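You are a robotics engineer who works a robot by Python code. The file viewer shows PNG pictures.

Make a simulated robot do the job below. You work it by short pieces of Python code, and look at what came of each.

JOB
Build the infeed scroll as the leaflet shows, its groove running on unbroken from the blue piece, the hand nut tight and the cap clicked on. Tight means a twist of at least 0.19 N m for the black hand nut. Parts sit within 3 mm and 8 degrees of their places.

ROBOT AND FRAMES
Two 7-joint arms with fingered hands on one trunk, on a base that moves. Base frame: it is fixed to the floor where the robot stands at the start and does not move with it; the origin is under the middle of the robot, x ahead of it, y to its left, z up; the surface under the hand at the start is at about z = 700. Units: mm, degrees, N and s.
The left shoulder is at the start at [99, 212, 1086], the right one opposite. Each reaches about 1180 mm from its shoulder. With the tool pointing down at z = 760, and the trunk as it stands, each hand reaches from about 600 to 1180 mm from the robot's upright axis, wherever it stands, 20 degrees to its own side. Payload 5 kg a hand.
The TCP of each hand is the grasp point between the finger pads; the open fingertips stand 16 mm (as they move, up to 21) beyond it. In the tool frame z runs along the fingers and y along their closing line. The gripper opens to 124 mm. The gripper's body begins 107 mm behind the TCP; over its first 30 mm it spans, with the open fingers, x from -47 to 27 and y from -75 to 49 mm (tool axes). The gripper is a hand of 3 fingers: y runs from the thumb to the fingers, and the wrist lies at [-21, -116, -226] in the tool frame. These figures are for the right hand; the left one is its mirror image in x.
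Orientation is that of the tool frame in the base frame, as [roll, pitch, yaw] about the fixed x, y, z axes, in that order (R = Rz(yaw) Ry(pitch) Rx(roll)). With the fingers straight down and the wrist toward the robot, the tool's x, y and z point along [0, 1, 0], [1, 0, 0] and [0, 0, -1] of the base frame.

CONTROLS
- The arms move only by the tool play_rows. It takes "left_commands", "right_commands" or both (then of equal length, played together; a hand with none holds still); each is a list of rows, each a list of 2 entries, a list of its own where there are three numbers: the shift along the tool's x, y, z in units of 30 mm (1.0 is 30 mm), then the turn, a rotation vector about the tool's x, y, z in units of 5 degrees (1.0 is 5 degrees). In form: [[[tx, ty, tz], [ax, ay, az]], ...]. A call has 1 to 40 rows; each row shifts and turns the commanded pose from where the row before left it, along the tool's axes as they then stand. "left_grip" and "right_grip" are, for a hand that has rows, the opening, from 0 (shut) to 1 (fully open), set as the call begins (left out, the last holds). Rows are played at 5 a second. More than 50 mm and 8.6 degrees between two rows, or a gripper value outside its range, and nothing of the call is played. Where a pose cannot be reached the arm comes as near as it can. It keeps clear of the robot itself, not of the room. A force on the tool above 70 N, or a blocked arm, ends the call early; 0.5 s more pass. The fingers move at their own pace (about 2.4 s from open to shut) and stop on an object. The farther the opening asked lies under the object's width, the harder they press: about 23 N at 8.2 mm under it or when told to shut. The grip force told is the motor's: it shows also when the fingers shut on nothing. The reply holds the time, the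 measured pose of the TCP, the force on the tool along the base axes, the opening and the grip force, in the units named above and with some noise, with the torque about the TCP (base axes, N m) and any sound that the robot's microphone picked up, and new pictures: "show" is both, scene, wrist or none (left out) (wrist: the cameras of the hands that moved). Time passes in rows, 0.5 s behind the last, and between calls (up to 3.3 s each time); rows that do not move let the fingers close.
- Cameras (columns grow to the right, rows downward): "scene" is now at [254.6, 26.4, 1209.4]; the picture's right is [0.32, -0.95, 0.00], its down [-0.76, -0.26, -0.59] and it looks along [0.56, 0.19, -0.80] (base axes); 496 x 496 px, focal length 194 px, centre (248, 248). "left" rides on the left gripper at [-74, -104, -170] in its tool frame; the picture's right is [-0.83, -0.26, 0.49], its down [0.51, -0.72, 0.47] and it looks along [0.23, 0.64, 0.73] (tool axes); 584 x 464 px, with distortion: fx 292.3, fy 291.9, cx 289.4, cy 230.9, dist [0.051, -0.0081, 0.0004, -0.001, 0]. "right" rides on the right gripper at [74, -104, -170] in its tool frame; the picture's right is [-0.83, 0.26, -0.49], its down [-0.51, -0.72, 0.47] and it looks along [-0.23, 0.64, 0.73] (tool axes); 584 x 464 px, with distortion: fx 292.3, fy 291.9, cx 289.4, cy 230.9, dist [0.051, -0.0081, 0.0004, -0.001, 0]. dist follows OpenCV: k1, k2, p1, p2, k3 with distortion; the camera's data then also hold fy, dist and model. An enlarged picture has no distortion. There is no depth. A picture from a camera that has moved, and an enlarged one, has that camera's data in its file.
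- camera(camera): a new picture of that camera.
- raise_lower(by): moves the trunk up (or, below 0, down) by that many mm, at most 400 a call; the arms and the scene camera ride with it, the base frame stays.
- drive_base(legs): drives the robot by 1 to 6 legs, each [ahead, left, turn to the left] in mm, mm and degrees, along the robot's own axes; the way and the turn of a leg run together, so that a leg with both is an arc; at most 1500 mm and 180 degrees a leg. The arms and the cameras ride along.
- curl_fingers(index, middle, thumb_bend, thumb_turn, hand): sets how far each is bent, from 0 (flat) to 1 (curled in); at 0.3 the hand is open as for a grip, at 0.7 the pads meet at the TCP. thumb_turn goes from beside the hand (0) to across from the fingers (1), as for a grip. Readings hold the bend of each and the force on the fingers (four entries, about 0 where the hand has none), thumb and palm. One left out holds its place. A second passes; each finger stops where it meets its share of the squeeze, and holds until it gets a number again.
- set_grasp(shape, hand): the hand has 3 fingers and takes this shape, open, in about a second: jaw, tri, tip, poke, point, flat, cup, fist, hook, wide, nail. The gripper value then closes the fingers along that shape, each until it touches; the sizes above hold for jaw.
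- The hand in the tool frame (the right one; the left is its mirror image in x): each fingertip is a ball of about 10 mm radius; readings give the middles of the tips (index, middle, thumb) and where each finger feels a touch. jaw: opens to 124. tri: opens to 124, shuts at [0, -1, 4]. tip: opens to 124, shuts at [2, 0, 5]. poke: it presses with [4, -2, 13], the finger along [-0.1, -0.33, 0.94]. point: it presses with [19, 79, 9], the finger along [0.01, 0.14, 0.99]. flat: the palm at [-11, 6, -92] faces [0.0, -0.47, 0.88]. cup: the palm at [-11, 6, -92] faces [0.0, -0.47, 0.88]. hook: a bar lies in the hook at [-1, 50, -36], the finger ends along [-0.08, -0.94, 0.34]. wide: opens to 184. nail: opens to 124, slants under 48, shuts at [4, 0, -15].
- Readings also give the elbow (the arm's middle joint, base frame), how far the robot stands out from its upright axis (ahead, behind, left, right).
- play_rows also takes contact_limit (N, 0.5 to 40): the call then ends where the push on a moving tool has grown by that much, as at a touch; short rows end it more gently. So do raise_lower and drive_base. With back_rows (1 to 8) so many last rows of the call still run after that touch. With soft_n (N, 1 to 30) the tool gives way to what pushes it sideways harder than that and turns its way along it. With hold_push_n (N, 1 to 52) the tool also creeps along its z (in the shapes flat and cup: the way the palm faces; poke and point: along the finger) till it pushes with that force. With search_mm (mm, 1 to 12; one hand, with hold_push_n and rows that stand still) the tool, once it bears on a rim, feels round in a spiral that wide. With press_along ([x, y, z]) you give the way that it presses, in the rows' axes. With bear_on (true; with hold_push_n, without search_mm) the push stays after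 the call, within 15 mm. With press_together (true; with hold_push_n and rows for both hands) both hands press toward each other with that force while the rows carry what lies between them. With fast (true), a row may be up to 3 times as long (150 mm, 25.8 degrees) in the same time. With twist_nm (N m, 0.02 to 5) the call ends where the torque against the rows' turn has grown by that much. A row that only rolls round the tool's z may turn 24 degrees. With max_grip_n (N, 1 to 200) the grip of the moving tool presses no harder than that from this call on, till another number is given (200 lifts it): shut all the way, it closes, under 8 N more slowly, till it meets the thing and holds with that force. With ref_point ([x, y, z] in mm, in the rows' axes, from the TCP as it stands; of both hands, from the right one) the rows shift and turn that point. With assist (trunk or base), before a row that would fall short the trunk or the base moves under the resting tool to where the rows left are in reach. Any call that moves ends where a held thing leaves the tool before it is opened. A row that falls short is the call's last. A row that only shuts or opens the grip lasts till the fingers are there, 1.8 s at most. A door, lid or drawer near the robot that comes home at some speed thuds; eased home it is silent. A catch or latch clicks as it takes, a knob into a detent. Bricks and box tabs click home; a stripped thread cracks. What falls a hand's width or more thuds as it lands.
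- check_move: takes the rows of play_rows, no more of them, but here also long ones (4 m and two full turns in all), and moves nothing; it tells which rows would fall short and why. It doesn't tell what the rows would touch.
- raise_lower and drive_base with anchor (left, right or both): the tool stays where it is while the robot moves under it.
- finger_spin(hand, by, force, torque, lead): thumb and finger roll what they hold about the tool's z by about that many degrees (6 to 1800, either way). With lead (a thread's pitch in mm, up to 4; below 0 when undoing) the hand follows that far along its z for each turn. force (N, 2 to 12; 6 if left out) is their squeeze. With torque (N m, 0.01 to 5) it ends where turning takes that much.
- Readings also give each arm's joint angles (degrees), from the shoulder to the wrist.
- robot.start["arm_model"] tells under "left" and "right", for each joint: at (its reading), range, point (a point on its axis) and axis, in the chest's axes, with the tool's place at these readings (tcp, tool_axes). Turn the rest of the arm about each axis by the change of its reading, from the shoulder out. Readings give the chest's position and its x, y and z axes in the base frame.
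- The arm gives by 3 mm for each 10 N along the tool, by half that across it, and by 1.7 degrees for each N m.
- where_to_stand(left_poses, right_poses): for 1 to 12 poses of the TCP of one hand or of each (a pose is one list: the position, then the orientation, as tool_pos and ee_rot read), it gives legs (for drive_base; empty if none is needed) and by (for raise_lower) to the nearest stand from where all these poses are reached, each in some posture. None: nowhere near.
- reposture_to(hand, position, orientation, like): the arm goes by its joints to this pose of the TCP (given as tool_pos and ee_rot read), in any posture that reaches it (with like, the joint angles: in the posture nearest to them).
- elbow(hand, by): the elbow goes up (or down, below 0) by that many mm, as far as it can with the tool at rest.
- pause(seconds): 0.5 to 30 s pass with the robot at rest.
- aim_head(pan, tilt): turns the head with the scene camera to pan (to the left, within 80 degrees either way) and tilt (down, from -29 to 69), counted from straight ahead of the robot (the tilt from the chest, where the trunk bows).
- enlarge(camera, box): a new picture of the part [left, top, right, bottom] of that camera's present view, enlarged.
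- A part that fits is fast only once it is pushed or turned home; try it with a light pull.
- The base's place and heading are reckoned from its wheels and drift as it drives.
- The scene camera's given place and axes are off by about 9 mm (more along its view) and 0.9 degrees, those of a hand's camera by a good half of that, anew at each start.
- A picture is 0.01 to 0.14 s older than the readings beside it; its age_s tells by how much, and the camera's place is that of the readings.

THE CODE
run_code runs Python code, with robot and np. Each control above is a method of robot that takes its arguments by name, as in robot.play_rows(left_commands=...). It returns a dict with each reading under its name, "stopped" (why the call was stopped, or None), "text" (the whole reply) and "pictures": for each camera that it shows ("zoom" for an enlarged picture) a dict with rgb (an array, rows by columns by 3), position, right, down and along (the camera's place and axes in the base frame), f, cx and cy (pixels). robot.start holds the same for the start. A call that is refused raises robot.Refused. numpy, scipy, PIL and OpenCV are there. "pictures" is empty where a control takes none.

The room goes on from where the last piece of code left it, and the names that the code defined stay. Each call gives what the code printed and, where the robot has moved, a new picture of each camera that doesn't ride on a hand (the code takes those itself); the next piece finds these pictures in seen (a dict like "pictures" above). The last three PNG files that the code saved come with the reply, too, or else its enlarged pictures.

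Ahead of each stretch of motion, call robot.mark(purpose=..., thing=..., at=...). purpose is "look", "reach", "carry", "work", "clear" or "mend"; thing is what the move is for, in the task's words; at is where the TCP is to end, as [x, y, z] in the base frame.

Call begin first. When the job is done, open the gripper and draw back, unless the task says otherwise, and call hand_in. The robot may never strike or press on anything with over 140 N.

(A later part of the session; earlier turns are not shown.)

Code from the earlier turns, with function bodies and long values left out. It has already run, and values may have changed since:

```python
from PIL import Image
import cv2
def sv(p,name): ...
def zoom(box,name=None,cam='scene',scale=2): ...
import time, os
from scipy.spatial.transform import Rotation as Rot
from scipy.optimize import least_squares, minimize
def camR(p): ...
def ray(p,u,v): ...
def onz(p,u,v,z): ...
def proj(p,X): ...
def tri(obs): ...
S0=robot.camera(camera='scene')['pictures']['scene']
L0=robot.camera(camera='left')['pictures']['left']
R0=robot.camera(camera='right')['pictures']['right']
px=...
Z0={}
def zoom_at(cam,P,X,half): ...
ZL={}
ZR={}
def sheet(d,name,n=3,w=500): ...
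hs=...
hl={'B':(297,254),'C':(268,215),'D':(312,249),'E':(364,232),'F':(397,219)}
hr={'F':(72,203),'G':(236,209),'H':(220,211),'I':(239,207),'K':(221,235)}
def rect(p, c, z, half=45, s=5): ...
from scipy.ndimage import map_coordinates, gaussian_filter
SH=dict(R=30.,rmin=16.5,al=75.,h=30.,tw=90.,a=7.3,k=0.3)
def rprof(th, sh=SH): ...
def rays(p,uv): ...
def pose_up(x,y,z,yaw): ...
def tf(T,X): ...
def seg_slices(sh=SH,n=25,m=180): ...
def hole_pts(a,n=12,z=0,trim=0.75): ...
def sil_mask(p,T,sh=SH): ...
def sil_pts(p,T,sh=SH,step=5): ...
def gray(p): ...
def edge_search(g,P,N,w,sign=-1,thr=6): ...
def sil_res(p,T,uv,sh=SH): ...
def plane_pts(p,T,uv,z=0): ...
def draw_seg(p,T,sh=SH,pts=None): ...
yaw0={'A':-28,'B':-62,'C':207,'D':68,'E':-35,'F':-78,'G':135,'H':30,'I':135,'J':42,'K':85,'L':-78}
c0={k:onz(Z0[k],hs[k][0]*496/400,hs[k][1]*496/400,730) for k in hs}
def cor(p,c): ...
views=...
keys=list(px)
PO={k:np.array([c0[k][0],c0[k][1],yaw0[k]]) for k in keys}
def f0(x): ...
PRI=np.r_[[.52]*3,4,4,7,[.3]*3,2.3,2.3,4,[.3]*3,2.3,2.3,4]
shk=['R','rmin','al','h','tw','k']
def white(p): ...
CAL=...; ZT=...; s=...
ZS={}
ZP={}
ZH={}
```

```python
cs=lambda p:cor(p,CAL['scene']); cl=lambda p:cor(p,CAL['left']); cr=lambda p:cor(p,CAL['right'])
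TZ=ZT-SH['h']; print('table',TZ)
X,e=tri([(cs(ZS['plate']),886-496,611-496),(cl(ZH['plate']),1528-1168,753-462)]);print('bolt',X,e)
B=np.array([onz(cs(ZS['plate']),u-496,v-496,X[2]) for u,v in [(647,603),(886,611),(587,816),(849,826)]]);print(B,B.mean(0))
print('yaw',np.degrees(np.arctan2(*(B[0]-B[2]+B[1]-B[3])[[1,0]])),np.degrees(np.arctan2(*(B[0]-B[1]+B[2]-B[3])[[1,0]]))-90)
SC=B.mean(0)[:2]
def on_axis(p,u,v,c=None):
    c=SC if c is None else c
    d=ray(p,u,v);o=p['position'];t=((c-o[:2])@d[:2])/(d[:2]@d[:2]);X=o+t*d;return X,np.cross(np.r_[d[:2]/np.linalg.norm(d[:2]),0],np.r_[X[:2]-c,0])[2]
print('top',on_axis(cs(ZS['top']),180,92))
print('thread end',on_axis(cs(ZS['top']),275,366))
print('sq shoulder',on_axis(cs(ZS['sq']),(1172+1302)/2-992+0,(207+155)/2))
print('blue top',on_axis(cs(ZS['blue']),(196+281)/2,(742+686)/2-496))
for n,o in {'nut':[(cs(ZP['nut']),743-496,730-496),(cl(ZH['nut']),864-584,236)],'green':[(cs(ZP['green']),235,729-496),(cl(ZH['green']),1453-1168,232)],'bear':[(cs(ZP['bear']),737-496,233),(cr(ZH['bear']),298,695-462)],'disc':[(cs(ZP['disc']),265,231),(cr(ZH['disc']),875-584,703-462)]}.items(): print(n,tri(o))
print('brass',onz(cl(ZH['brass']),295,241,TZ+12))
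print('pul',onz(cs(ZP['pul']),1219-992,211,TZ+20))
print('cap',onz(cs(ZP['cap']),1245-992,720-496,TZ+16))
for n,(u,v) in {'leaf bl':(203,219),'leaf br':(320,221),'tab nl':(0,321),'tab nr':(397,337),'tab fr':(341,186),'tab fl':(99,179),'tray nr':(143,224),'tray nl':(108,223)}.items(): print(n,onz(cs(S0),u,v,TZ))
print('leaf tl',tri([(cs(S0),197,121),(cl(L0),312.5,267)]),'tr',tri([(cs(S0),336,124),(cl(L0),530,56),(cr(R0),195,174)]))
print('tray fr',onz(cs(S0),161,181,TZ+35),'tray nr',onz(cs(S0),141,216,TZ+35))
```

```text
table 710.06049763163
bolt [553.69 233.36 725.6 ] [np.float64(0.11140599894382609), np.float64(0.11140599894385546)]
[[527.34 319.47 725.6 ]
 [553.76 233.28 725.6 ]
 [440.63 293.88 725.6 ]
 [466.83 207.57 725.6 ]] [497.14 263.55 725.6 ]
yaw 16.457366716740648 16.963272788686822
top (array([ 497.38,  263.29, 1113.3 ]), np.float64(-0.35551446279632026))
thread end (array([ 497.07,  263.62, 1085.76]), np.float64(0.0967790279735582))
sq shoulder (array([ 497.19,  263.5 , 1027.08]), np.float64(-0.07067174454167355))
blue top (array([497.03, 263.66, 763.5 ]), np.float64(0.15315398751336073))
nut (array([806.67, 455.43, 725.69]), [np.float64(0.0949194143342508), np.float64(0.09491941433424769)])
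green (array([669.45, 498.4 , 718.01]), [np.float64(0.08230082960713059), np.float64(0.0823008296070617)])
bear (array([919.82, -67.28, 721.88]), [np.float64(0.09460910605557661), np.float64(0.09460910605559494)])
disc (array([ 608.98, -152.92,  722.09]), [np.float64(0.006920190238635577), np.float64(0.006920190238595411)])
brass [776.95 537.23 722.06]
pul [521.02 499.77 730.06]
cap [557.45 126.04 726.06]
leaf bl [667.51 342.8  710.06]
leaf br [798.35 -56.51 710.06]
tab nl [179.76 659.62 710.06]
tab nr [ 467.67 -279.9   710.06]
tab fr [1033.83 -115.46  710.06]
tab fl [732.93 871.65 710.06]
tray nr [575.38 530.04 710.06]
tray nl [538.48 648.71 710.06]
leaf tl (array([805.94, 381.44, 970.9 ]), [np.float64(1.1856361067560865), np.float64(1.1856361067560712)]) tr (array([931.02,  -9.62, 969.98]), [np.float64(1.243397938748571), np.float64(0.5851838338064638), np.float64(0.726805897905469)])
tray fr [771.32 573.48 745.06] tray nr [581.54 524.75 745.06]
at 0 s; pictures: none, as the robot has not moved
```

```python
Image.fromarray(draw_seg(cs(ZS['blue']),pose_up(SC[0],SC[1],763.5,151.7),SH)).resize((992,992)).save('a.png')
AM=robot.start['arm_model']
def rodr(a,t):
    K=np.array([[0,-a[2],a[1]],[a[2],0,-a[0]],[-a[1],a[0],0]]);return np.eye(3)+np.sin(t)*K+(1-np.cos(t))*K@K
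ARM={}
for h in ('left','right'):
    m=AM[h]; ax=np.array(m['axis']);ax/=np.linalg.norm(ax,axis=1)[:,None]
    U,_,Vt=np.linalg.svd(np.array(m['tool_axes']).T)
    ARM[h]=dict(q0=np.array(m['at']),lo=np.array(m['range'])[:,0],hi=np.array(m['range'])[:,1],ax=ax,pt=np.array(m['point']),tcp=np.array(m['tcp']),R=U@Vt)
def chestT(r):
    T=np.eye(4);U,_,Vt=np.linalg.svd(np.array(r['chest axes']).T);T[:3,:3]=U@Vt;T[:3,3]=r['chest position'];return T
def fk(h,q,C):
    a=ARM[h];R=C[:3,:3].copy();t=C[:3,3].copy();P=[];A=[]
    for i in range(7):
        P.append(R@a['pt'][i]+t);A.append(R@a['ax'][i])
        Ri=rodr(a['ax'][i],np.radians(q[i]-a['q0'][i]));t=t+R@(a['pt'][i]-Ri@a['pt'][i]);R=R@Ri
    T=np.eye(4);T[:3,:3]=R@a['R'];T[:3,3]=R@a['tcp']+t
    return T,np.array(P),np.array(A)
C0=chestT(robot.start)
for h in ARM:
    T,P,A=fk(h,ARM[h]['q0'],C0);print(T[:3,3],P, (P-T[:3,3])@T[:3,:3],A[6]@T[:3,:3])
def ik(h,T,C,q,it=60,mid=0.0):
    a=ARM[h];q=np.array(q,float)
    for i in range(it):
        F,P,A=fk(h,q,C);e=np.r_[(T[:3,3]-F[:3,3])/300,Rot.from_matrix(T[:3,:3]@F[:3,:3].T).as_rotvec()]
        if np.linalg.norm(e)<1e-3 and (mid==0 or i>it//2): break
        J=np.r_[np.cross(A,F[:3,3]-P).T/300,A.T]
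        w=np.ones(7)
        for _ in range(2):
            Jw=J*w; Jp=Jw.T@np.linalg.inv(Jw@Jw.T+1e-3*np.eye(6)); dq=Jp@e
            u=(q-(a['lo']+a['hi'])/2)/((a['hi']-a['lo'])/2)
            if mid: dq+=w*((np.eye(7)-Jp@Jw)@(-mid*u**5))
            blk=((q<=a['lo']+.01)&(dq<0))|((q>=a['hi']-.01)&(dq>0))
            if not blk.any(): break
            w[blk]=0
        dq*=min(1,0.35/(np.abs(dq).max()+1e-9)); q=np.clip(q+np.degrees(dq),a['lo'],a['hi'])
    F,P,A=fk(h,q,C);e=np.r_[(T[:3,3]-F[:3,3])/300,Rot.from_matrix(T[:3,:3]@F[:3,:3].T).as_rotvec()]
    return q,np.linalg.norm(e),P
def toolR(h,psi,th):
    # psi: heading of tool y; th>0: the index side is turned up
    y=np.array([np.cos(np.radians(psi)),np.sin(np.radians(psi)),0]);z=np.array([0,0,-1.]);x=np.cross(y,z)
    R=np.c_[x,y,z]; s=1 if h=='right' else -1
    return R@Rot.from_euler('y',s*th,degrees=True).as_matrix()
def mkT(p,R):
    T=np.eye(4);T[:3,:3]=R;T[:3,3]=p;return T
print(toolR('right',0,40),toolR('left',0,40))
```

```text
[ 683.25  358.7  1152.21] [[  99.55  127.5  1086.3 ]
 [  99.55  211.3  1086.3 ]
 [ 181.12  326.5  1060.13]
 [ 392.53  586.5  1026.9 ]
 [ 466.72  536.5  1141.99]
 [ 567.52  380.1  1377.72]
 [ 600.55  380.1  1333.77]] [[-230.83 -583.83   66.14]
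 [-147.03 -583.77   66.11]
 [ -31.87 -502.13   92.22]
 [ 228.01 -290.55  125.32]
 [ 177.93 -216.42   10.22]
 [  21.4  -115.78 -225.49]
 [  21.39  -82.74 -181.55]] [ 0.  -0.6 -0.8]
[ 691.07 -148.2  1199.01] [[  99.55 -128.4  1086.3 ]
 [  99.55 -212.1  1086.3 ]
 [ 210.71 -302.6  1093.5 ]
 [ 485.53 -492.8  1135.19]
 [ 535.65 -398.9  1234.8 ]
 [ 575.34 -169.5  1424.52]
 [ 608.43 -169.5  1380.65]] [[  19.62 -591.51  112.79]
 [ -64.08 -591.49  112.79]
 [-154.55 -480.31  105.56]
 [-344.66 -205.43   63.83]
 [-250.74 -155.35  -35.79]
 [ -21.32 -115.76 -225.5 ]
 [ -21.31  -82.67 -181.64]] [0.  0.6 0.8]
[[ 0.    1.    0.  ]
 [ 0.77  0.    0.64]
 [ 0.64  0.   -0.77]] [[ 0.    1.    0.  ]
 [ 0.77  0.   -0.64]
 [-0.64  0.   -0.77]]
at 0 s; pictures: a.png
```

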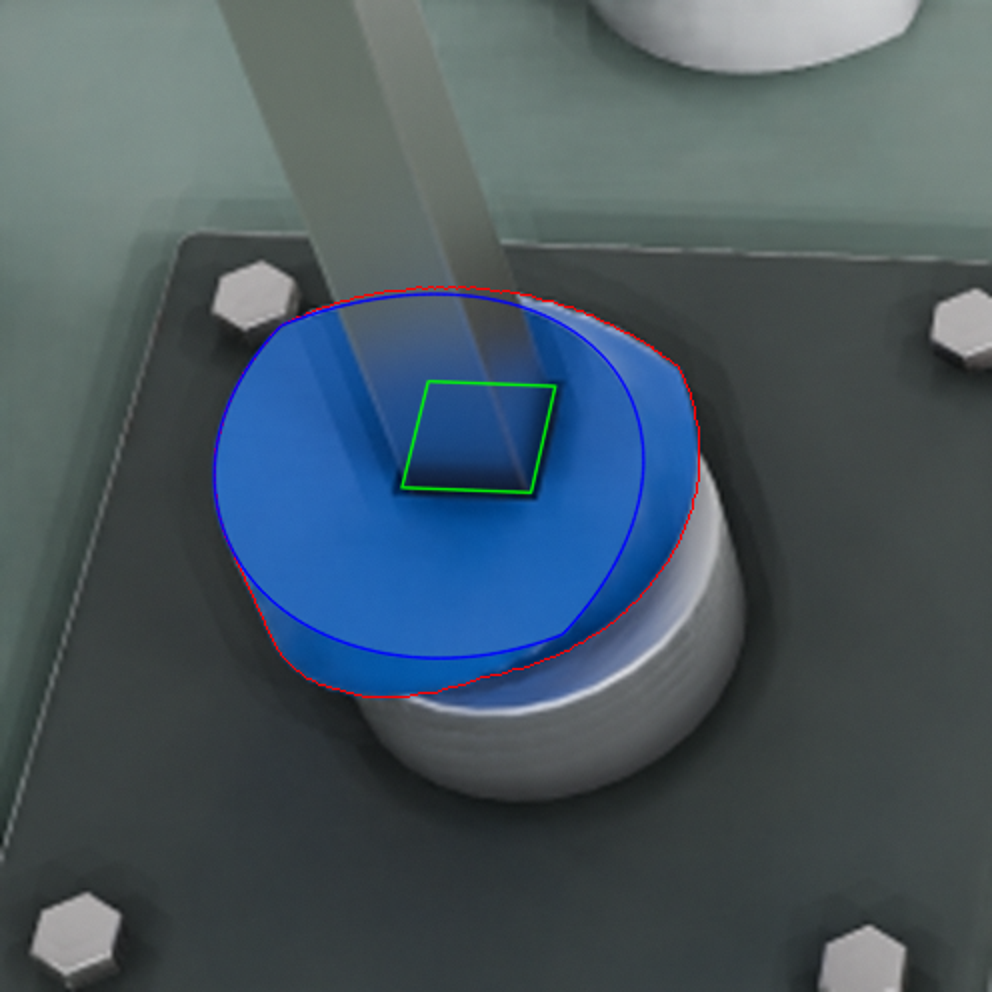

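```python
def margin(h,q):
    a=ARM[h];return np.minimum(q-a['lo'],a['hi']-q)
def Cshift(dx=0,dy=0,dz=0):
    C=C0.copy();C[:3,3]+=[dx,dy,dz];return C
def best_ik(h,T,C,seeds=None):
    best=None
    for s in seeds or [ARM[h]['q0'],np.array([60,50,-10,100,30,-40,20.]),np.array([60,60,0,100,90,-60,-60.]),np.array([60,60,0,100,0,60,60.])]:
        q,e,P=ik(h,T,C,s,40,0.3)
        sc=margin(h,q).min()-1000*max(0,e-0.01)
        if best is None or sc>best[0]: best=(sc,q,P)
    return best
t0=time.time()
for dx in (0,-150):
  for h in ('right','left'):
    for psi in (-73.3,16.7,106.7):
        for th in (45,-45):
            out=[]
            for z in (775,1135):
                sc,q,P=best_ik(h,mkT([SC[0],SC[1],z],toolR(h,psi,th)),Cshift(dx),[ARM[h]['q0']])
                out.append('%5.0f %s el%s'%(sc,np.round(q).astype(int),np.round(P[3]).astype(int)))
            print(dx,h,psi,th,' | '.join(out))
print(time.time()-t0)
```

```text
0 right -73.3 45  -471 [  96    1  -94  116   12 -115  172] el[ 513 -188  845] |  -345 [ 170  -10  -90   99   93 -115  172] el[ 435  -93 1408]
0 right -73.3 -45   -32 [ 135  -23 -118   68  130 -115  142] el[ 525    4 1134] |  -353 [ 170  -23 -120   67  151 -115  125] el[ 421    3 1370]
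0 right 16.7 45    16 [ 78  20 -70 128  24 -66  90] el[ 416 -346  752] |    17 [124  16 -60 127  64 -78 108] el[ 568 -315 1090]
0 right 16.7 -45     0 [ 134  -23 -111  100   64 -114   89] el[ 525    6 1130] |     1 [ 168  -15  -90   96   88 -114   69] el[ 438  -57 1389]
0 right 106.7 45    26 [ 98   3 -73  81 114 -86 -17] el[ 527 -203  869] |    20 [121  -2 -58  80 130 -95   3] el[ 576 -164 1062]
0 right 106.7 -45    14 [ 99  16 -89 130  23 -65  -5] el[ 520 -306  875] |    19 [133  10 -63 125  67 -75  -4] el[ 571 -265 1159]
0 left -73.3 45    26 [ 64  62 -32 108 122 -89 -23] el[238 626 888] |    13 [ 101   60  -31  107  143 -102    8] el[ 342  617 1005]
0 left -73.3 -45  -170 [ 45  96 -41 144  13 -20   9] el[ 121  689 1120] |   -26 [104  83 -21 144  98 -73 -23] el[ 179  684 1091]
0 left 16.7 45   -17 [  5  40  24 144  57 -57  53] el[-54 532 764] |     0 [ 47  76  35 144  93 -79  86] el[146 680 996]
0 left 16.7 -45     1 [ 143   35 -132  141   60 -114  108] el[ 497  462 1183] |  -254 [ 170   50 -104  136   85 -115   69] el[ 345  557 1310]
0 left 106.7 45  -412 [  63   65  -56  144   12 -115  172] el[220 634 894] |  -715 [ 170   63 -117  144   89 -115  172] el[ 287  624 1244]
0 left 106.7 -45     4 [ 140   44 -126  110  119 -111  152] el[ 456  525 1154] |  -406 [ 170   45 -124  113  145 -115  155] el[ 374  527 1322]
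-150 right -73.3 45  -212 [ 107   -3  -94   99   24 -115  172] el[ 398 -149  929] |  -131 [ 157   -7  -91   93   75 -115  172] el[ 352 -118 1330]
-150 right -73.3 -45  -159 [ 134  -23 -125   51  123 -115  124] el[ 377    2 1127] |  -381 [ 170  -23 -136   60  154 -115  106] el[ 278   -2 1366]
-150 right 16.7 45    33 [ 85  19 -65 111  39 -56  77] el[ 305 -340  791] |    35 [120  16 -58 109  66 -72  88] el[ 416 -317 1053]
-150 right 16.7 -45     6 [ 130  -17 -110   87   53 -106   72] el[ 398  -43 1105] |     5 [ 160  -13  -94   83   74 -110   54] el[ 334  -74 1338]
-150 right 106.7 45    16 [106  -7 -72  47 117 -98 -36] el[ 394 -120  932] |     6 [ 129  -10  -60   45  130 -109  -17] el[ 415 -101 1124]
-150 right 106.7 -45    30 [102  18 -83 114  38 -51 -21] el[ 376 -329  900] |    35 [127  13 -63 109  70 -69 -24] el[ 423 -285 1113]
-150 left -73.3 45    19 [ 86  51 -49  84 121 -96 -29] el[212 566 898] |     8 [ 116   50  -49   82  138 -107   -4] el[ 275  562 1054]
-150 left -73.3 -45     9 [ 53  72 -30 135  42 -43 -26] el[ 27 660 935] |    14 [108  68 -34 130  83 -76 -29] el[ 147  647 1053]
-150 left 16.7 45    15 [ 31  53   1 129  52 -53  65] el[-42 596 799] |    16 [ 89  72 -18 128  82 -74  82] el[  96  663 1018]
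-150 left 16.7 -45     3 [ 136   39 -120  122   51 -112   84] el[ 340  486 1133] |   -36 [ 170   39 -114  117   77 -115   62] el[ 242  489 1346]
-150 left 106.7 45  -260 [  85   56  -70  132   16 -115  172] el[179 591 904] |  -278 [ 170   49 -115  126   79 -115  172] el[ 206  548 1312]
-150 left 106.7 -45     0 [ 139   32 -128   84  119 -115  135] el[ 365  441 1157] |  -371 [ 170   21 -147   81  139 -115  116] el[ 298  364 1379]
1.8339073657989502
at 0 s; pictures: none, as the robot has not moved
```

```python
TY=16.7; eu=np.array([np.cos(np.radians(TY)),np.sin(np.radians(TY))]); ev=np.array([-eu[1],eu[0]])
ENV=dict(SC=SC.copy(),TZ=TZ,stack=763.5-TZ,objs={k:(PO[k][0],PO[k][1],30,22) for k in keys})
ENV['objs'].update(nut=(806.7,455.4,20,16),green=(669.5,498.4,15,8),bear=(919.8,-67.3,19,12),disc=(609,-152.9,25,12),brass=(777,537.2,10,12),pul=(521,499.8,24,20),cap=(557.5,126,9,16))
def boxd(P,lo,hi):
    d=np.maximum(np.array(lo)-P,P-np.array(hi));return np.linalg.norm(np.maximum(d,0),axis=1)+np.minimum(d.max(1),0)
def envd(P,skip=()):
    q=P[:,:2]-ENV['SC'];U=np.c_[q@eu,q@ev,P[:,2]-ENV['TZ']];D={}
    D['table']=boxd(U,[-195,-520,-40],[405,520,0]);D['wall']=410-U[:,0]
    def cyl(r,R,z,h): 
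        a=r-R;b=z-h;return np.hypot(np.maximum(a,0),np.maximum(b,0))+np.minimum(np.maximum(a,b),0)
    r=np.hypot(U[:,0],U[:,1])
    D['shaft']=cyl(r,10,U[:,2],407);D['stack']=cyl(r,30,U[:,2],ENV['stack']);D['plate']=boxd(U,[-60,-60,0],[60,60,16])
    c,s_=np.cos(np.radians(29)),np.sin(np.radians(29))
    W=np.c_[(U[:,0]-184)*c-U[:,2]*s_,U[:,1],(U[:,0]-184)*s_+U[:,2]*c]
    D['leaf']=boxd(W,[0,-395,-100],[150,30,303]);D['tray']=boxd(U,[148,218,0],[355,365,38])
    for k,(x,y,R,h) in ENV['objs'].items(): D[k]=cyl(np.hypot(P[:,0]-x,P[:,1]-y),R,U[:,2],h)
    return {k:v for k,v in D.items() if k not in skip}
def caps(a,b,r1,r2,n):
    t=np.linspace(0,1,n)[:,None];return np.c_[np.array(a)*(1-t)+np.array(b)*t,r1*(1-t)+r2*t]
def hand_sph(h,op=70,mid=True):
    y=op/2+10
    S=[caps([8,y,7],[10,y+22,-35],10,11,4),caps([10,y+22,-35],[12,45,-88],11,14,4),
       caps([0,-y,7],[3,-y-12,-45],10,15,4),caps([3,-y-12,-45],[3,-50,-105],15,24,4),
       caps([-20,45,-88],[-20,35,-45],14,12,3),caps([-20,35,-45],[-18,5,-50],12,10,3),
       caps([0,25,-108],[0,-60,-150],27,30,5),caps([-22,25,-108],[-22,-60,-150],25,30,5),
       caps([-21,-70,-165],[-21,-116,-226],42,52,3),caps([74,-104,-170],[20,-95,-185],28,28,3)]
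    S=np.vstack(S)
    if h=='left': S[:,0]*=-1
    return S
def clear(h,T,P=None,op=70,skip=(),held=0):
    S=hand_sph(h,op)
    if held: S=np.vstack([S,[0,0,8,held]])
    X=np.c_[tf(T,S[:,:3]),S[:,3]];lab=['tip' if i in(0,8) else 'hand' for i in range(len(S))]
    if P is not None:
        F=np.vstack([caps(P[5],P[4],55,60,6),caps(P[4],P[3],60,65,3),caps(P[3],P[2],65,65,6)]);X=np.vstack([X,F]);lab+=['arm']*len(F)
    D=envd(X[:,:3],skip);out=[]
    for k,v in D.items():
        d=v-X[:,3]
        if k=='table': d=np.where(np.array(lab)=='tip',99,d)
        i=d.argmin();out.append((round(float(d[i])),k,lab[i]))
    return sorted(out)[:2]
def wrap(a): return (a+180)%360-180
for dx in (0,-120):
  print('dx',dx)
  for k in keys:
    for h in (['left'] if k in 'ABC' else ['left','right'] if k in 'DE' else ['right']):
        for typ in 'GL':
            psi=wrap(PO[k][2]-45+(180 if typ=='L' else 0))
            for th in (40,-40):
                Rm=toolR(h,psi,th);T=mkT(np.array([PO[k][0],PO[k][1],TZ+12])-Rm[:,2]*8,Rm)
                sc,q,P=best_ik(h,T,Cshift(dx),[ARM[h]['q0']])
                if sc>3: print(k,h,typ,round(psi),th,round(sc),np.round(q).astype(int),clear(h,T,P,66,(k,)))
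```

```text
dx 0
A left G -72 40 24 [ 50  70 -23 101 122 -91 -40] [(8, 'plate', 'hand'), (15, 'table', 'hand')]
B left G -108 40 6 [ 109   55  -87   75  125 -109  -71] [(-12, 'leaf', 'hand'), (2, 'wall', 'arm')]
B left G -108 -40 31 [  25   58   13  113  104  -71 -111] [(8, 'table', 'hand'), (23, 'plate', 'hand')]
B left L 72 40 6 [ 22  41   4 138   1 -85 108] [(11, 'table', 'arm'), (26, 'D', 'tip')]
C left G 161 40 5 [  72  -17   23   88  -86 -110  128] [(-54, 'leaf', 'hand'), (-46, 'L', 'arm')]
C left L -19 40 42 [ 57  54  -9  83 100 -73  -8] [(14, 'nut', 'hand'), (15, 'table', 'hand')]
C left L -19 -40 24 [ 69  65 -46 120  18 -73  20] [(-34, 'leaf', 'hand'), (8, 'table', 'hand')]
D left G 26 40 10 [ 18  51   8 134  38 -55  72] [(1, 'plate', 'hand'), (4, 'shaft', 'hand')]
D left G 26 -40 3 [ 131   44 -119  124   51 -112   94] [(-20, 'shaft', 'arm'), (2, 'plate', 'tip')]
D left L -154 40 4 [ 124   39 -112   88  119 -111  -91] [(-32, 'leaf', 'arm'), (1, 'plate', 'tip')]
D left L -154 -40 20 [  61   59  -25  102  116  -95 -138] [(-8, 'plate', 'hand'), (8, 'table', 'hand')]
D right G 26 40 36 [ 85  17 -69 108  42 -55  68] [(2, 'plate', 'tip'), (15, 'table', 'hand')]
D right G 26 -40 7 [ 121  -16 -107   91   42 -105   69] [(-50, 'shaft', 'arm'), (-1, 'plate', 'hand')]
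E left G -79 40 25 [ 83  47 -51  92 114 -90 -29] [(-35, 'leaf', 'arm'), (14, 'F', 'hand')]
E left G -79 -40 6 [ 54  63 -38 138  39 -50 -28] [(-32, 'shaft', 'hand'), (7, 'plate', 'hand')]
E left L 101 -40 6 [ 135   27 -125   91  116 -109  145] [(-30, 'leaf', 'hand'), (8, 'table', 'hand')]
E right L 101 40 27 [ 98   9 -71  72 111 -88 -29] [(-15, 'leaf', 'arm'), (14, 'F', 'hand')]
E right L 101 -40 21 [ 95  27 -82 123  33 -55 -16] [(1, 'plate', 'hand'), (8, 'table', 'hand')]
F right L 56 40 49 [ 86  26 -55  91  93 -66   3] [(-7, 'leaf', 'hand'), (15, 'table', 'hand')]
F right L 56 -40 25 [102  22 -89 119  15 -85  27] [(8, 'table', 'hand'), (14, 'leaf', 'tip')]
G right G 91 40 22 [ 99  23 -66  68 114 -93 -36] [(-12, 'leaf', 'hand'), (15, 'table', 'hand')]
G right G 91 -40 22 [ 92  45 -73 122  43 -47 -25] [(8, 'table', 'hand'), (12, 'F', 'hand')]
H right G -18 40 38 [ 78  44 -50 106  35 -53  85] [(15, 'table', 'hand'), (18, 'I', 'hand')]
H right G -18 -40 11 [ 123   16 -106   81   47 -104   71] [(-39, 'leaf', 'hand'), (8, 'table', 'hand')]
H right L 162 -40 16 [  98   28  -56   61  111  -99 -146] [(7, 'I', 'hand'), (8, 'table', 'hand')]
I right G 92 40 15 [ 102   29  -68   61  118 -100  -46] [(14, 'leaf', 'hand'), (15, 'table', 'hand')]
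I right G 92 -40 26 [ 90  58 -69 118  62 -38 -45] [(8, 'table', 'hand'), (22, 'G', 'hand')]
J right G -5 40 9 [ 68  41 -59 135  17 -68  96] [(10, 'L', 'hand'), (15, 'table', 'hand')]
J right G -5 -40 10 [ 137   -4 -122  110   71 -105  105] [(-15, 'shaft', 'hand'), (7, 'F', 'hand')]
J right L 175 40 4 [ 122    0 -109   75  124 -111  -84] [(6, 'L', 'hand'), (12, 'cap', 'hand')]
J right L 175 -40 30 [  88   33  -61  104  110  -85 -125] [(8, 'table', 'hand'), (9, 'L', 'hand')]
K right G 43 40 32 [ 72  50 -46 112  93 -58  10] [(15, 'table', 'hand'), (21, 'G', 'hand')]
K right G 43 -40 8 [ 98  39 -89 136  10 -95  34] [(8, 'table', 'hand'), (30, 'G', 'hand')]
L right L 57 40 23 [ 75  40 -57 121  84 -60  18] [(7, 'J', 'hand'), (15, 'table', 'hand')]
L right L 57 -40 3 [ 103   20 -103  141    8 -105   42] [(8, 'table', 'hand'), (37, 'cap', 'tip')]
dx -120
A left G -72 40 19 [ 77  61 -43  83 120 -96 -42] [(8, 'plate', 'hand'), (15, 'table', 'hand')]
A left G -72 -40 13 [ 42  97 -36 131  37 -14 -11] [(2, 'plate', 'hand'), (8, 'table', 'hand')]
A left L 108 40 10 [ 37  -6   5 134 -50 -96  92] [(0, 'shaft', 'hand'), (7, 'plate', 'hand')]
B left G -108 -40 43 [  52   57  -10   97  103  -72 -113] [(8, 'table', 'hand'), (23, 'plate', 'hand')]
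B left L 72 40 20 [ 41  41  -8 124   3 -84 108] [(12, 'table', 'arm'), (26, 'D', 'tip')]
B left L 72 -40 4 [ 131   38 -120   81   76 -111   99] [(-21, 'leaf', 'hand'), (8, 'table', 'hand')]
C left L -19 40 38 [ 79  45 -20  60  95 -77 -15] [(14, 'nut', 'hand'), (15, 'table', 'hand')]
C left L -19 -40 42 [ 80  54 -50 102  20 -70  11] [(-34, 'leaf', 'hand'), (8, 'table', 'hand')]
D left G 26 40 24 [ 41  52 -10 120  40 -55  73] [(1, 'plate', 'hand'), (4, 'shaft', 'hand')]
D left G 26 -40 7 [ 125   40 -110  106   46 -108   80] [(-48, 'shaft', 'arm'), (2, 'plate', 'tip')]
D left L -154 -40 16 [  80   51  -39   82  114  -99 -143] [(-8, 'plate', 'hand'), (8, 'table', 'hand')]
D right G 26 40 36 [ 90  13 -66  90  55 -49  53] [(2, 'plate', 'tip'), (15, 'table', 'hand')]
D right G 26 -40 10 [114 -13 -98  78  29 -98  52] [(-16, 'shaft', 'arm'), (-1, 'plate', 'hand')]
E left G -79 40 20 [ 95  37 -57  68 115 -95 -38] [(-35, 'leaf', 'arm'), (14, 'F', 'hand')]
E left G -79 -40 22 [ 69  55 -44 122  49 -50 -37] [(-32, 'shaft', 'hand'), (7, 'plate', 'hand')]
E right L 101 40 17 [105  -3 -69  38 111 -98 -46] [(-15, 'leaf', 'arm'), (14, 'F', 'hand')]
E right L 101 -40 36 [ 99  26 -80 108  46 -46 -29] [(1, 'plate', 'hand'), (8, 'table', 'hand')]
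F right L 56 40 39 [ 93  16 -53  66  97 -72 -10] [(-7, 'leaf', 'hand'), (15, 'table', 'hand')]
F right L 56 -40 41 [102  20 -83 103  19 -73  17] [(8, 'table', 'hand'), (14, 'leaf', 'tip')]
G right G 91 40 9 [ 109    1  -60   18  104 -106  -59] [(-12, 'leaf', 'hand'), (15, 'table', 'hand')]
G right G 91 -40 40 [ 97  39 -73 104  56 -42 -39] [(8, 'table', 'hand'), (12, 'F', 'hand')]
H right G -18 40 58 [ 87  35 -52  85  42 -48  73] [(15, 'table', 'hand'), (18, 'I', 'hand')]
H right G -18 -40 19 [114   7 -91  53  31 -96  52] [(-39, 'leaf', 'hand'), (8, 'table', 'hand')]
I right G 92 -40 44 [ 95  48 -69 100  75 -38 -61] [(8, 'table', 'hand'), (22, 'G', 'hand')]
I right L -88 40 14 [  63    1  -25  100  -38 -101  111] [(-11, 'table', 'arm'), (32, 'G', 'hand')]
J right G -5 40 24 [ 75  37 -57 120  27 -61  89] [(10, 'L', 'hand'), (15, 'table', 'hand')]
J right G -5 -40 11 [ 131    1 -117   96   60 -104   88] [(-15, 'shaft', 'hand'), (7, 'F', 'hand')]
J right L 175 -40 23 [  94   25  -61   83  112  -92 -135] [(8, 'table', 'hand'), (9, 'L', 'hand')]
K right G 43 40 50 [ 80  40 -46  92  96 -65   2] [(15, 'table', 'hand'), (21, 'G', 'hand')]
K right G 43 -40 23 [ 99  38 -83 121  15 -83  27] [(8, 'table', 'hand'), (30, 'G', 'hand')]
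K right L -137 -40 4 [ 126   17 -115   60  134 -111  163] [(8, 'table', 'hand'), (10, 'disc', 'hand')]
L right G -123 -40 3 [ 130    8 -118   76  138 -102  169] [(8, 'table', 'hand'), (19, 'cap', 'hand')]
L right L 57 40 40 [ 81  33 -55 104  92 -65   7] [(7, 'J', 'hand'), (15, 'table', 'hand')]
L right L 57 -40 14 [100  26 -92 130  12 -90  30] [(8, 'table', 'hand'), (37, 'cap', 'tip')]
at 0 s; pictures: none, as the robot has not moved
```

```python
def Cbase(dx,dy,hd,dz=0):
    B=np.eye(4);B[:3,:3]=Rot.from_euler('z',hd,degrees=True).as_matrix();B[:3,3]=[dx,dy,dz];return B@C0
plan=[('L','right','L',40),('C','left','L',40),('B','left','L',40),('J','right','G',40),('H','right','G',40),('D','right','G',40),('E','right','L',-45),('F','right','L',-45),('A','left','G',40),('G','right','G',-45),('I','right','G',-45),('K','right','G',-45)]
poses=[]
for k,h,typ,th in plan:
    Rm=toolR(h,PO[k][2]-45+(180 if typ=='L' else 0),th);poses.append((k,h,mkT(np.array([PO[k][0],PO[k][1],TZ+12])-Rm[:,2]*8,Rm),0))
for h,psi,th in [('right',16.7,40),('left',16.7,40),('right',106.7,-45),('left',-73.3,40)]:
    for z in (780,930,1140): poses.append((h[0]+str(int(psi))+'_'+str(z),h,mkT([SC[0],SC[1],z],toolR(h,psi,th)),0))
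poses+=[('topR','right',mkT([SC[0],SC[1],1135],toolR('right',60,0)),150),('topL','left',mkT([SC[0],SC[1],1135],toolR('left',-45,0)),150),('bear','right',mkT([920,-67,725],toolR('right',16,0)),150),('nut','left',mkT([807,455,725],toolR('left',10,0)),150),('cap','right',mkT([557,126,725],toolR('right',45,0)),150)]
print([p[0] for p in poses])
for b in [(0,0,0),(-120,0,0),(-170,0,0),(-120,60,0),(-120,-30,10),(-150,-40,15),(-170,0,12),(-100,60,10)]:
    print(b,[round(best_ik(h,T,Cbase(*b,dz),[ARM[h]['q0']])[0]) for n,h,T,dz in poses])
for n,(u,v) in {'grey corner':(80,445),'grey far':(0,396),'grey near':(55,496)}.items(): print(n,[onz(cs(S0),u,v,z) for z in (0,400,700)])
for n,(u,v) in {'pack':(328,385),'pack2':(330,450),'pack3':(392,465)}.items(): print(n,[onz(cs(S0),u,v,z) for z in (0,250)])
zoom([0,300,196,496],'a.png');zoom([150,300,496,496],'b.png')
```

```text
['L', 'C', 'B', 'J', 'H', 'D', 'E', 'F', 'A', 'G', 'I', 'K', 'r16_780', 'r16_930', 'r16_1140', 'l16_780', 'l16_930', 'l16_1140', 'r106_780', 'r106_930', 'r106_1140', 'l-73_780', 'l-73_930', 'l-73_1140', 'topR', 'topL', 'bear', 'nut', 'cap']
(0, 0, 0) [23, 42, 6, 9, 38, 36, 19, 25, 24, 21, 24, 8, 15, 12, 19, -52, -138, 1, 14, 11, 19, 28, 23, 14, 24, 4, 50, 54, 27]
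(-120, 0, 0) [40, 38, 20, 24, 58, 36, 35, 40, 19, 38, 42, 22, 29, 26, 32, 10, 6, 14, 27, 24, 31, 23, 18, 10, 34, 19, 35, 59, 42]
(-170, 0, 0) [48, 36, 27, 31, 53, 34, 42, 41, 16, 46, 51, 29, 36, 33, 38, 16, 13, 20, 33, 30, 35, 21, 17, 8, 33, 26, -75, 54, 46]
(-120, 60, 0) [39, 41, 19, 23, 60, 42, 31, 36, 22, 37, 43, 20, 25, 22, 28, 7, 3, 11, 22, 19, 27, 26, 22, 14, 33, 17, 39, 57, 38]
(-120, -30, 10) [35, 35, 26, 20, 53, 45, 30, 36, 16, 33, 36, 18, 26, 22, 29, 15, 12, 19, 24, 21, 28, 20, 16, 8, 35, 25, 49, 52, 37]
(-150, -40, 15) [37, 19, 33, 21, 55, 49, 32, 38, 13, 35, 39, 20, 27, 24, 30, 22, 19, 26, 25, 22, 30, 18, 14, 6, 36, 33, 47, 38, 39]
(-170, 0, 12) [41, 28, 32, 24, 61, 48, 34, 40, 15, 39, 44, 22, 28, 25, 32, 21, 18, 25, 25, 23, 30, 19, 16, 7, 37, 32, 36, 40, 41]
(-100, 60, 10) [30, 41, 21, 15, 50, 39, 22, 27, 22, 29, 35, 12, 16, 13, 20, 9, 5, 13, 13, 11, 19, 25, 22, 14, 24, 19, 58, 52, 30]
grey corner [array([-179.58,  661.42,    0.  ]), array([-37.43, 453.81, 400.  ]), array([ 69.18, 298.11, 700.  ])]
grey far [array([-173.93, 1172.9 ,    0.  ]), array([-33.64, 796.88, 400.  ]), array([ 71.58, 514.87, 700.  ])]
grey near [array([-325.08,  638.54,    0.  ]), array([-135.02,  438.47,  400.  ]), array([  7.52, 288.42, 700.  ])]
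pack [array([ 404.48, -358.69,    0.  ]), array([ 373.13, -278.52,  250.  ])]
pack2 [array([ 167.24, -390.12,    0.  ]), array([ 184.71, -303.48,  250.  ])]
pack3 [array([ 207.73, -645.83,    0.  ]), array([ 216.87, -506.56,  250.  ])]
at 0 s; pictures: a.png, b.png
```

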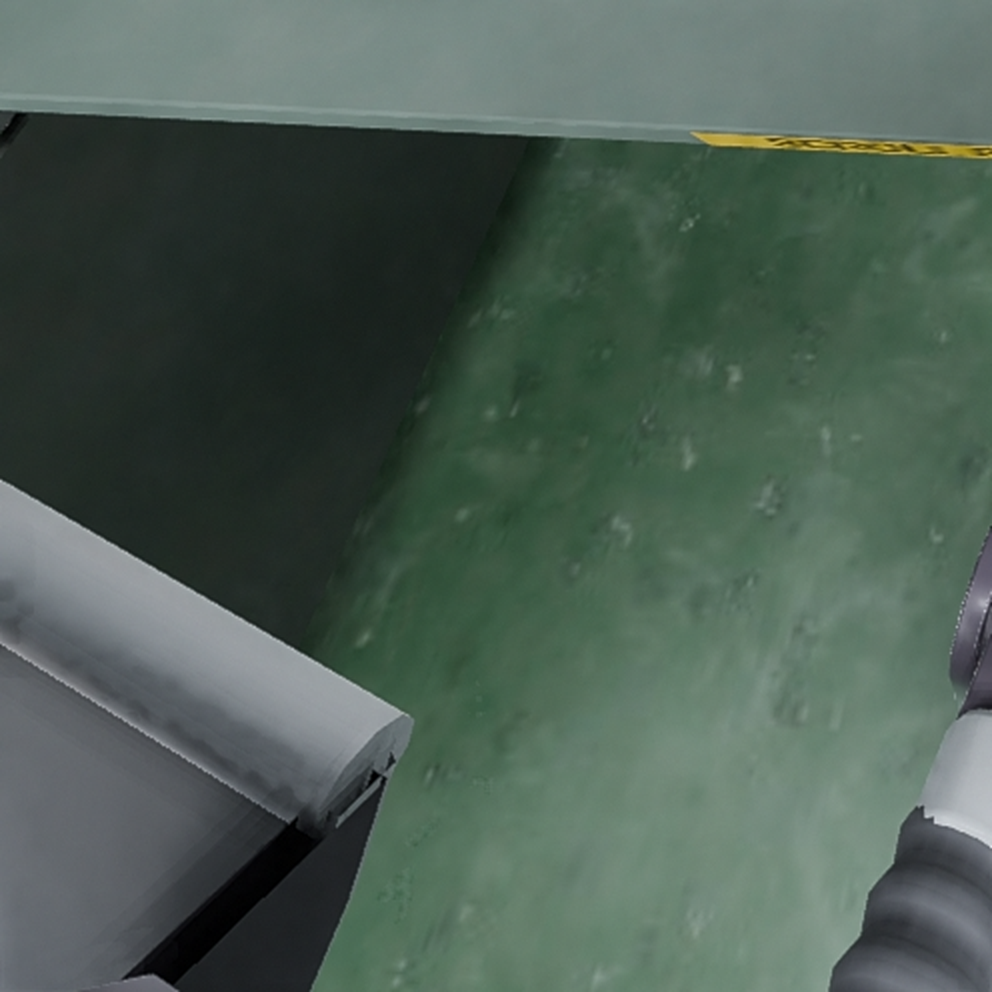

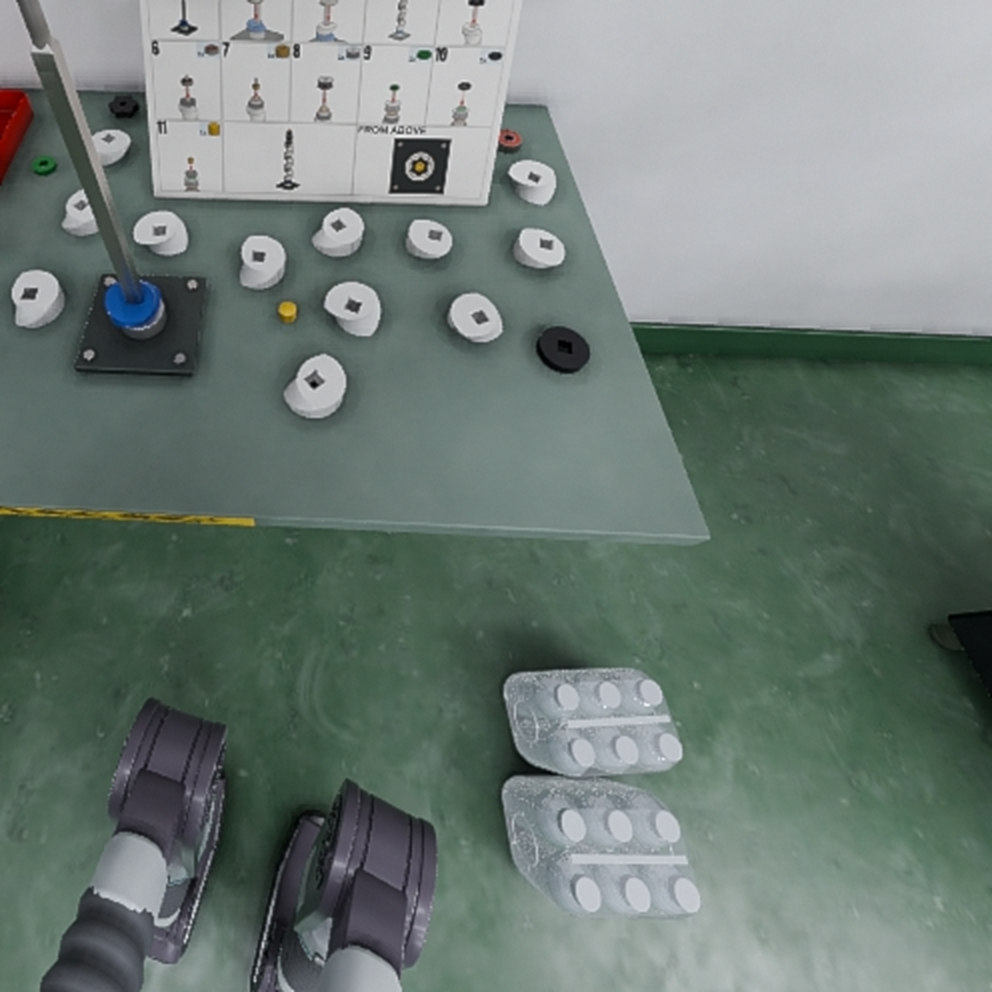

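```python
robot.mark(purpose='reach',thing='first scroll segment',at=[550,-148,1199])
r=robot.drive_base(legs=[[-140,0,0]]); print(r['text'])
r=robot.set_grasp(shape='tip',hand='right'); print(r['text'])
p=robot.camera(camera='right'); print(p['text']); p=p['pictures']['right']
Image.fromarray(p['rgb']).resize((1168,928),Image.LANCZOS).save('a.png')
```

```text
time_s: 2.0
left_tool_pos: [542.5, 358.8, 1152.3]
left_ee_rot: [-180.0, 0.0, 90.0]
left_force: [0.3, 0.5, 0.5]
left_torque: [-0.06, 0.03, -0.01]
left_opening: 123.6
left_grip_force: 0.1
left_shape: jaw
left_bend: [0.3, 0.3, 0.3, 0.97]
left_finger forces: [0.0, 0.0, 0.0, 0.0, 0.1, 0.0]
left_fingertips: [[-9.3, 70.4, 3.5], [15.7, 71.3, 5.0], [-0.4, -71.9, 1.9]]
left_joint angles: [108.4, 53.4, -23.8, 111.7, 66.9, -115.2, 35.2]
left_elbow: [254.0, 587.1, 1027.4]
right_tool_pos: [551.8, -147.8, 1197.7]
right_ee_rot: [180.0, 0.0, 90.0]
right_force: [-0.1, -0.6, 1.6]
right_torque: [0.01, 0.04, 0.02]
right_opening: 123.6
right_grip_force: 0.0
right_shape: jaw
right_bend: [0.3, 0.3, 0.3, 0.97]
right_finger forces: [0.0, 0.1, 0.0, 0.0, 0.1, 0.0]
right_fingertips: [[8.8, 71.3, 3.4], [-15.9, 71.2, 5.2], [-0.6, -72.3, 1.9]]
right_joint angles: [129.9, 39.1, -48.5, 110.3, 70.8, -115.2, 57.6]
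right_elbow: [344.2, -493.2, 1133.0]
trunk travel left (down, up): [-275.0, 289.0]
robot x, y, heading: [-143.5, -1.2, 0.2]
stands out: [787.0, 297.0, 684.0, 586.0]
chest position: [-57.7, -1.2, 1098.6]
chest axes: [[0.8069, 0.0001, -0.5907], [-0.0001, 1.0, 0.0], [0.5907, 0.0001, 0.8069]]
head pan, tilt: [19.0, 53.5]
time_s: 2.9
left_tool_pos: [541.2, 358.9, 1152.8]
left_ee_rot: [179.9, 0.0, 90.0]
left_force: [0.3, 0.5, 0.2]
left_torque: [-0.01, 0.04, 0.0]
left_opening: 123.6
left_grip_force: 0.1
left_shape: jaw
left_bend: [0.3, 0.3, 0.3, 0.97]
left_finger forces: [0.1, 0.0, 0.0, 0.0, 0.0, 0.1]
left_fingertips: [[-9.3, 70.4, 3.5], [15.7, 71.3, 5.0], [-0.4, -71.9, 1.9]]
left_joint angles: [108.4, 53.4, -23.8, 111.7, 66.9, -115.2, 35.2]
left_elbow: [254.0, 587.1, 1027.4]
right_tool_pos: [549.2, -147.8, 1198.5]
right_ee_rot: [180.0, 0.0, 90.0]
right_force: [-0.2, 0.4, 0.6]
right_torque: [-0.04, 0.03, -0.04]
right_opening: 116.3
right_grip_force: 0.1
right_shape: tip
right_bend: [0.31, 0.9, 0.3, 0.97]
right_finger forces: [0.0, 0.0, 0.0, 0.0, 0.0, 0.1]
right_fingertips: [[0.5, 71.5, 3.3], [-13.7, -3.2, -51.5], [-0.6, -72.3, 1.9]]
right_joint angles: [129.9, 39.1, -48.5, 110.3, 70.8, -115.2, 57.6]
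right_elbow: [344.2, -493.2, 1133.0]
trunk travel left (down, up): [-275.0, 289.0]
robot x, y, heading: [-143.6, -1.2, 0.2]
stands out: [778.0, 297.0, 684.0, 586.0]
chest position: [-58.3, -0.3, 1098.0]
chest axes: [[0.8074, 0.0001, -0.5899], [-0.0001, 1.0, 0.0], [0.5899, 0.0001, 0.8074]]
head pan, tilt: [19.0, 53.5]
taken
at 3 s; pictures: scene, a.png
```

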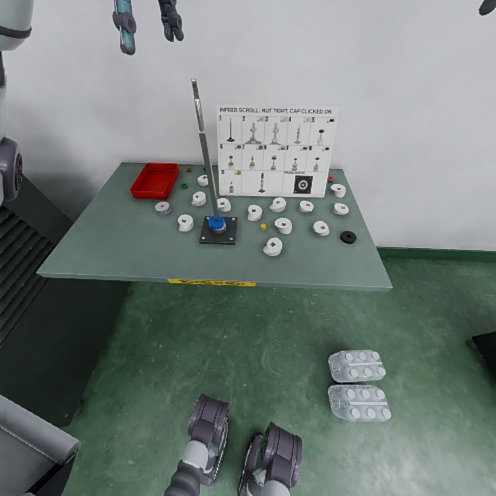

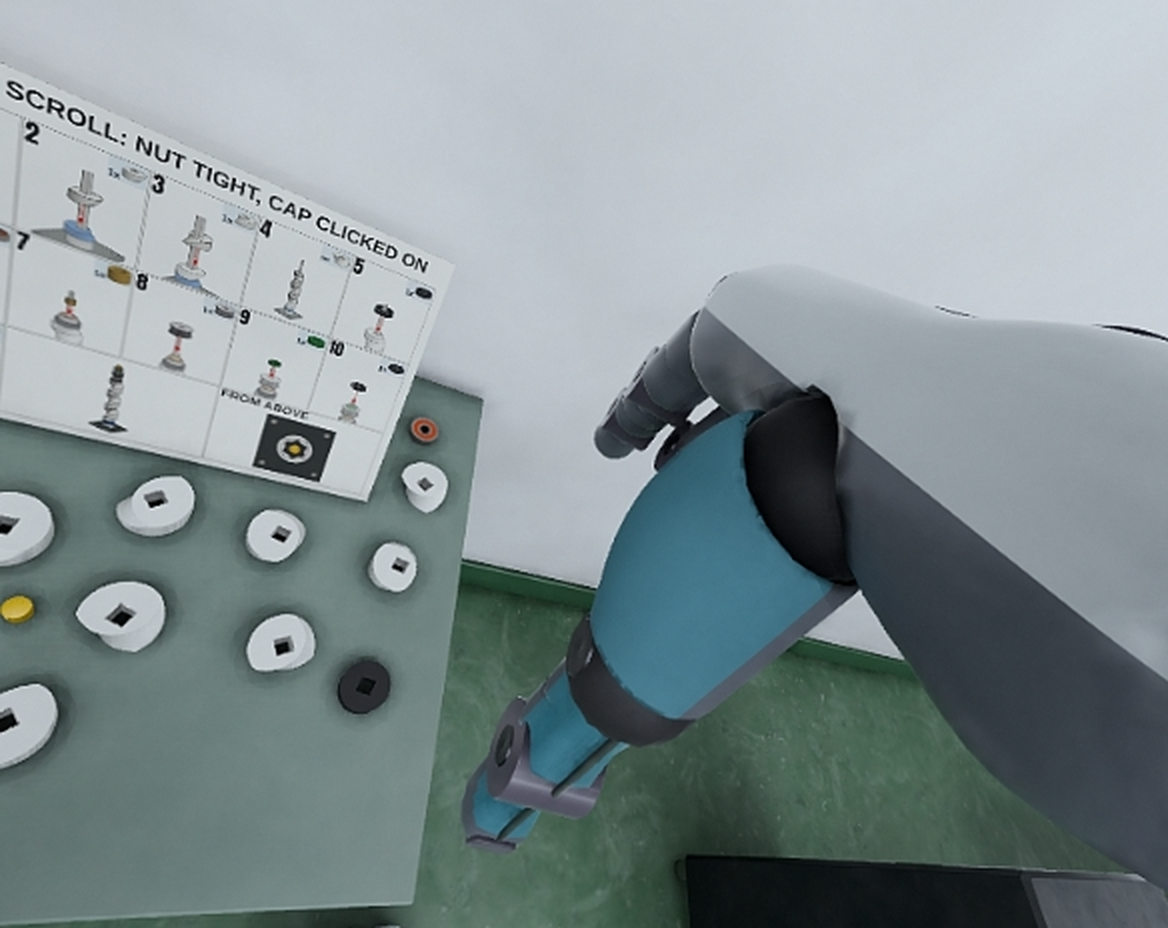

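```python
for c in ('scene','right','left'):
    A=np.array([np.r_[(p:=robot.camera(camera=c)['pictures'][c])['position'],p['along']*1000,p['right']*1000] for i in range(6)])
    print(c,A.mean(0),A.std(0))
print(robot.camera(camera='scene').keys())
print(r['right_joint angles'],type(r['right_joint angles']))
C1=chestT(r)
for h in ARM: print(fk(h,r[h+'_joint angles'],C1)[0][:3,3])
print(seen['scene']['position'],seen['scene']['along'])
```

```text
scene [ 113.6   26.6 1209.4  561.9  193.1 -804.3  325.  -945.7    0. ] [0. 0. 0. 0. 0. 0. 0. 0. 0.]
right [ 444.9   -73.2  1368.5   641.3  -231.1  -731.68  261.93 -830.4   491.8 ] [0.   0.   0.   0.   0.   0.04 0.05 0.   0.  ]
left [ 437.6   284.33 1322.2   639.48  232.6  -732.8  -261.   -830.9  -491.5 ] [0.   0.05 0.   0.04 0.   0.   0.   0.   0.  ]
dict_keys(['stopped', 'text', 'taken', 'pictures'])
[129.9, 39.1, -48.5, 110.3, 70.8, -115.2, 57.6] <class 'list'>
[ 541.36  359.4  1152.27]
[ 549.64 -148.51 1198.97]
[ 113.7   26.6 1209.4] [ 0.56  0.19 -0.8 ]
at 7 s; pictures: none, as the robot has not moved
```

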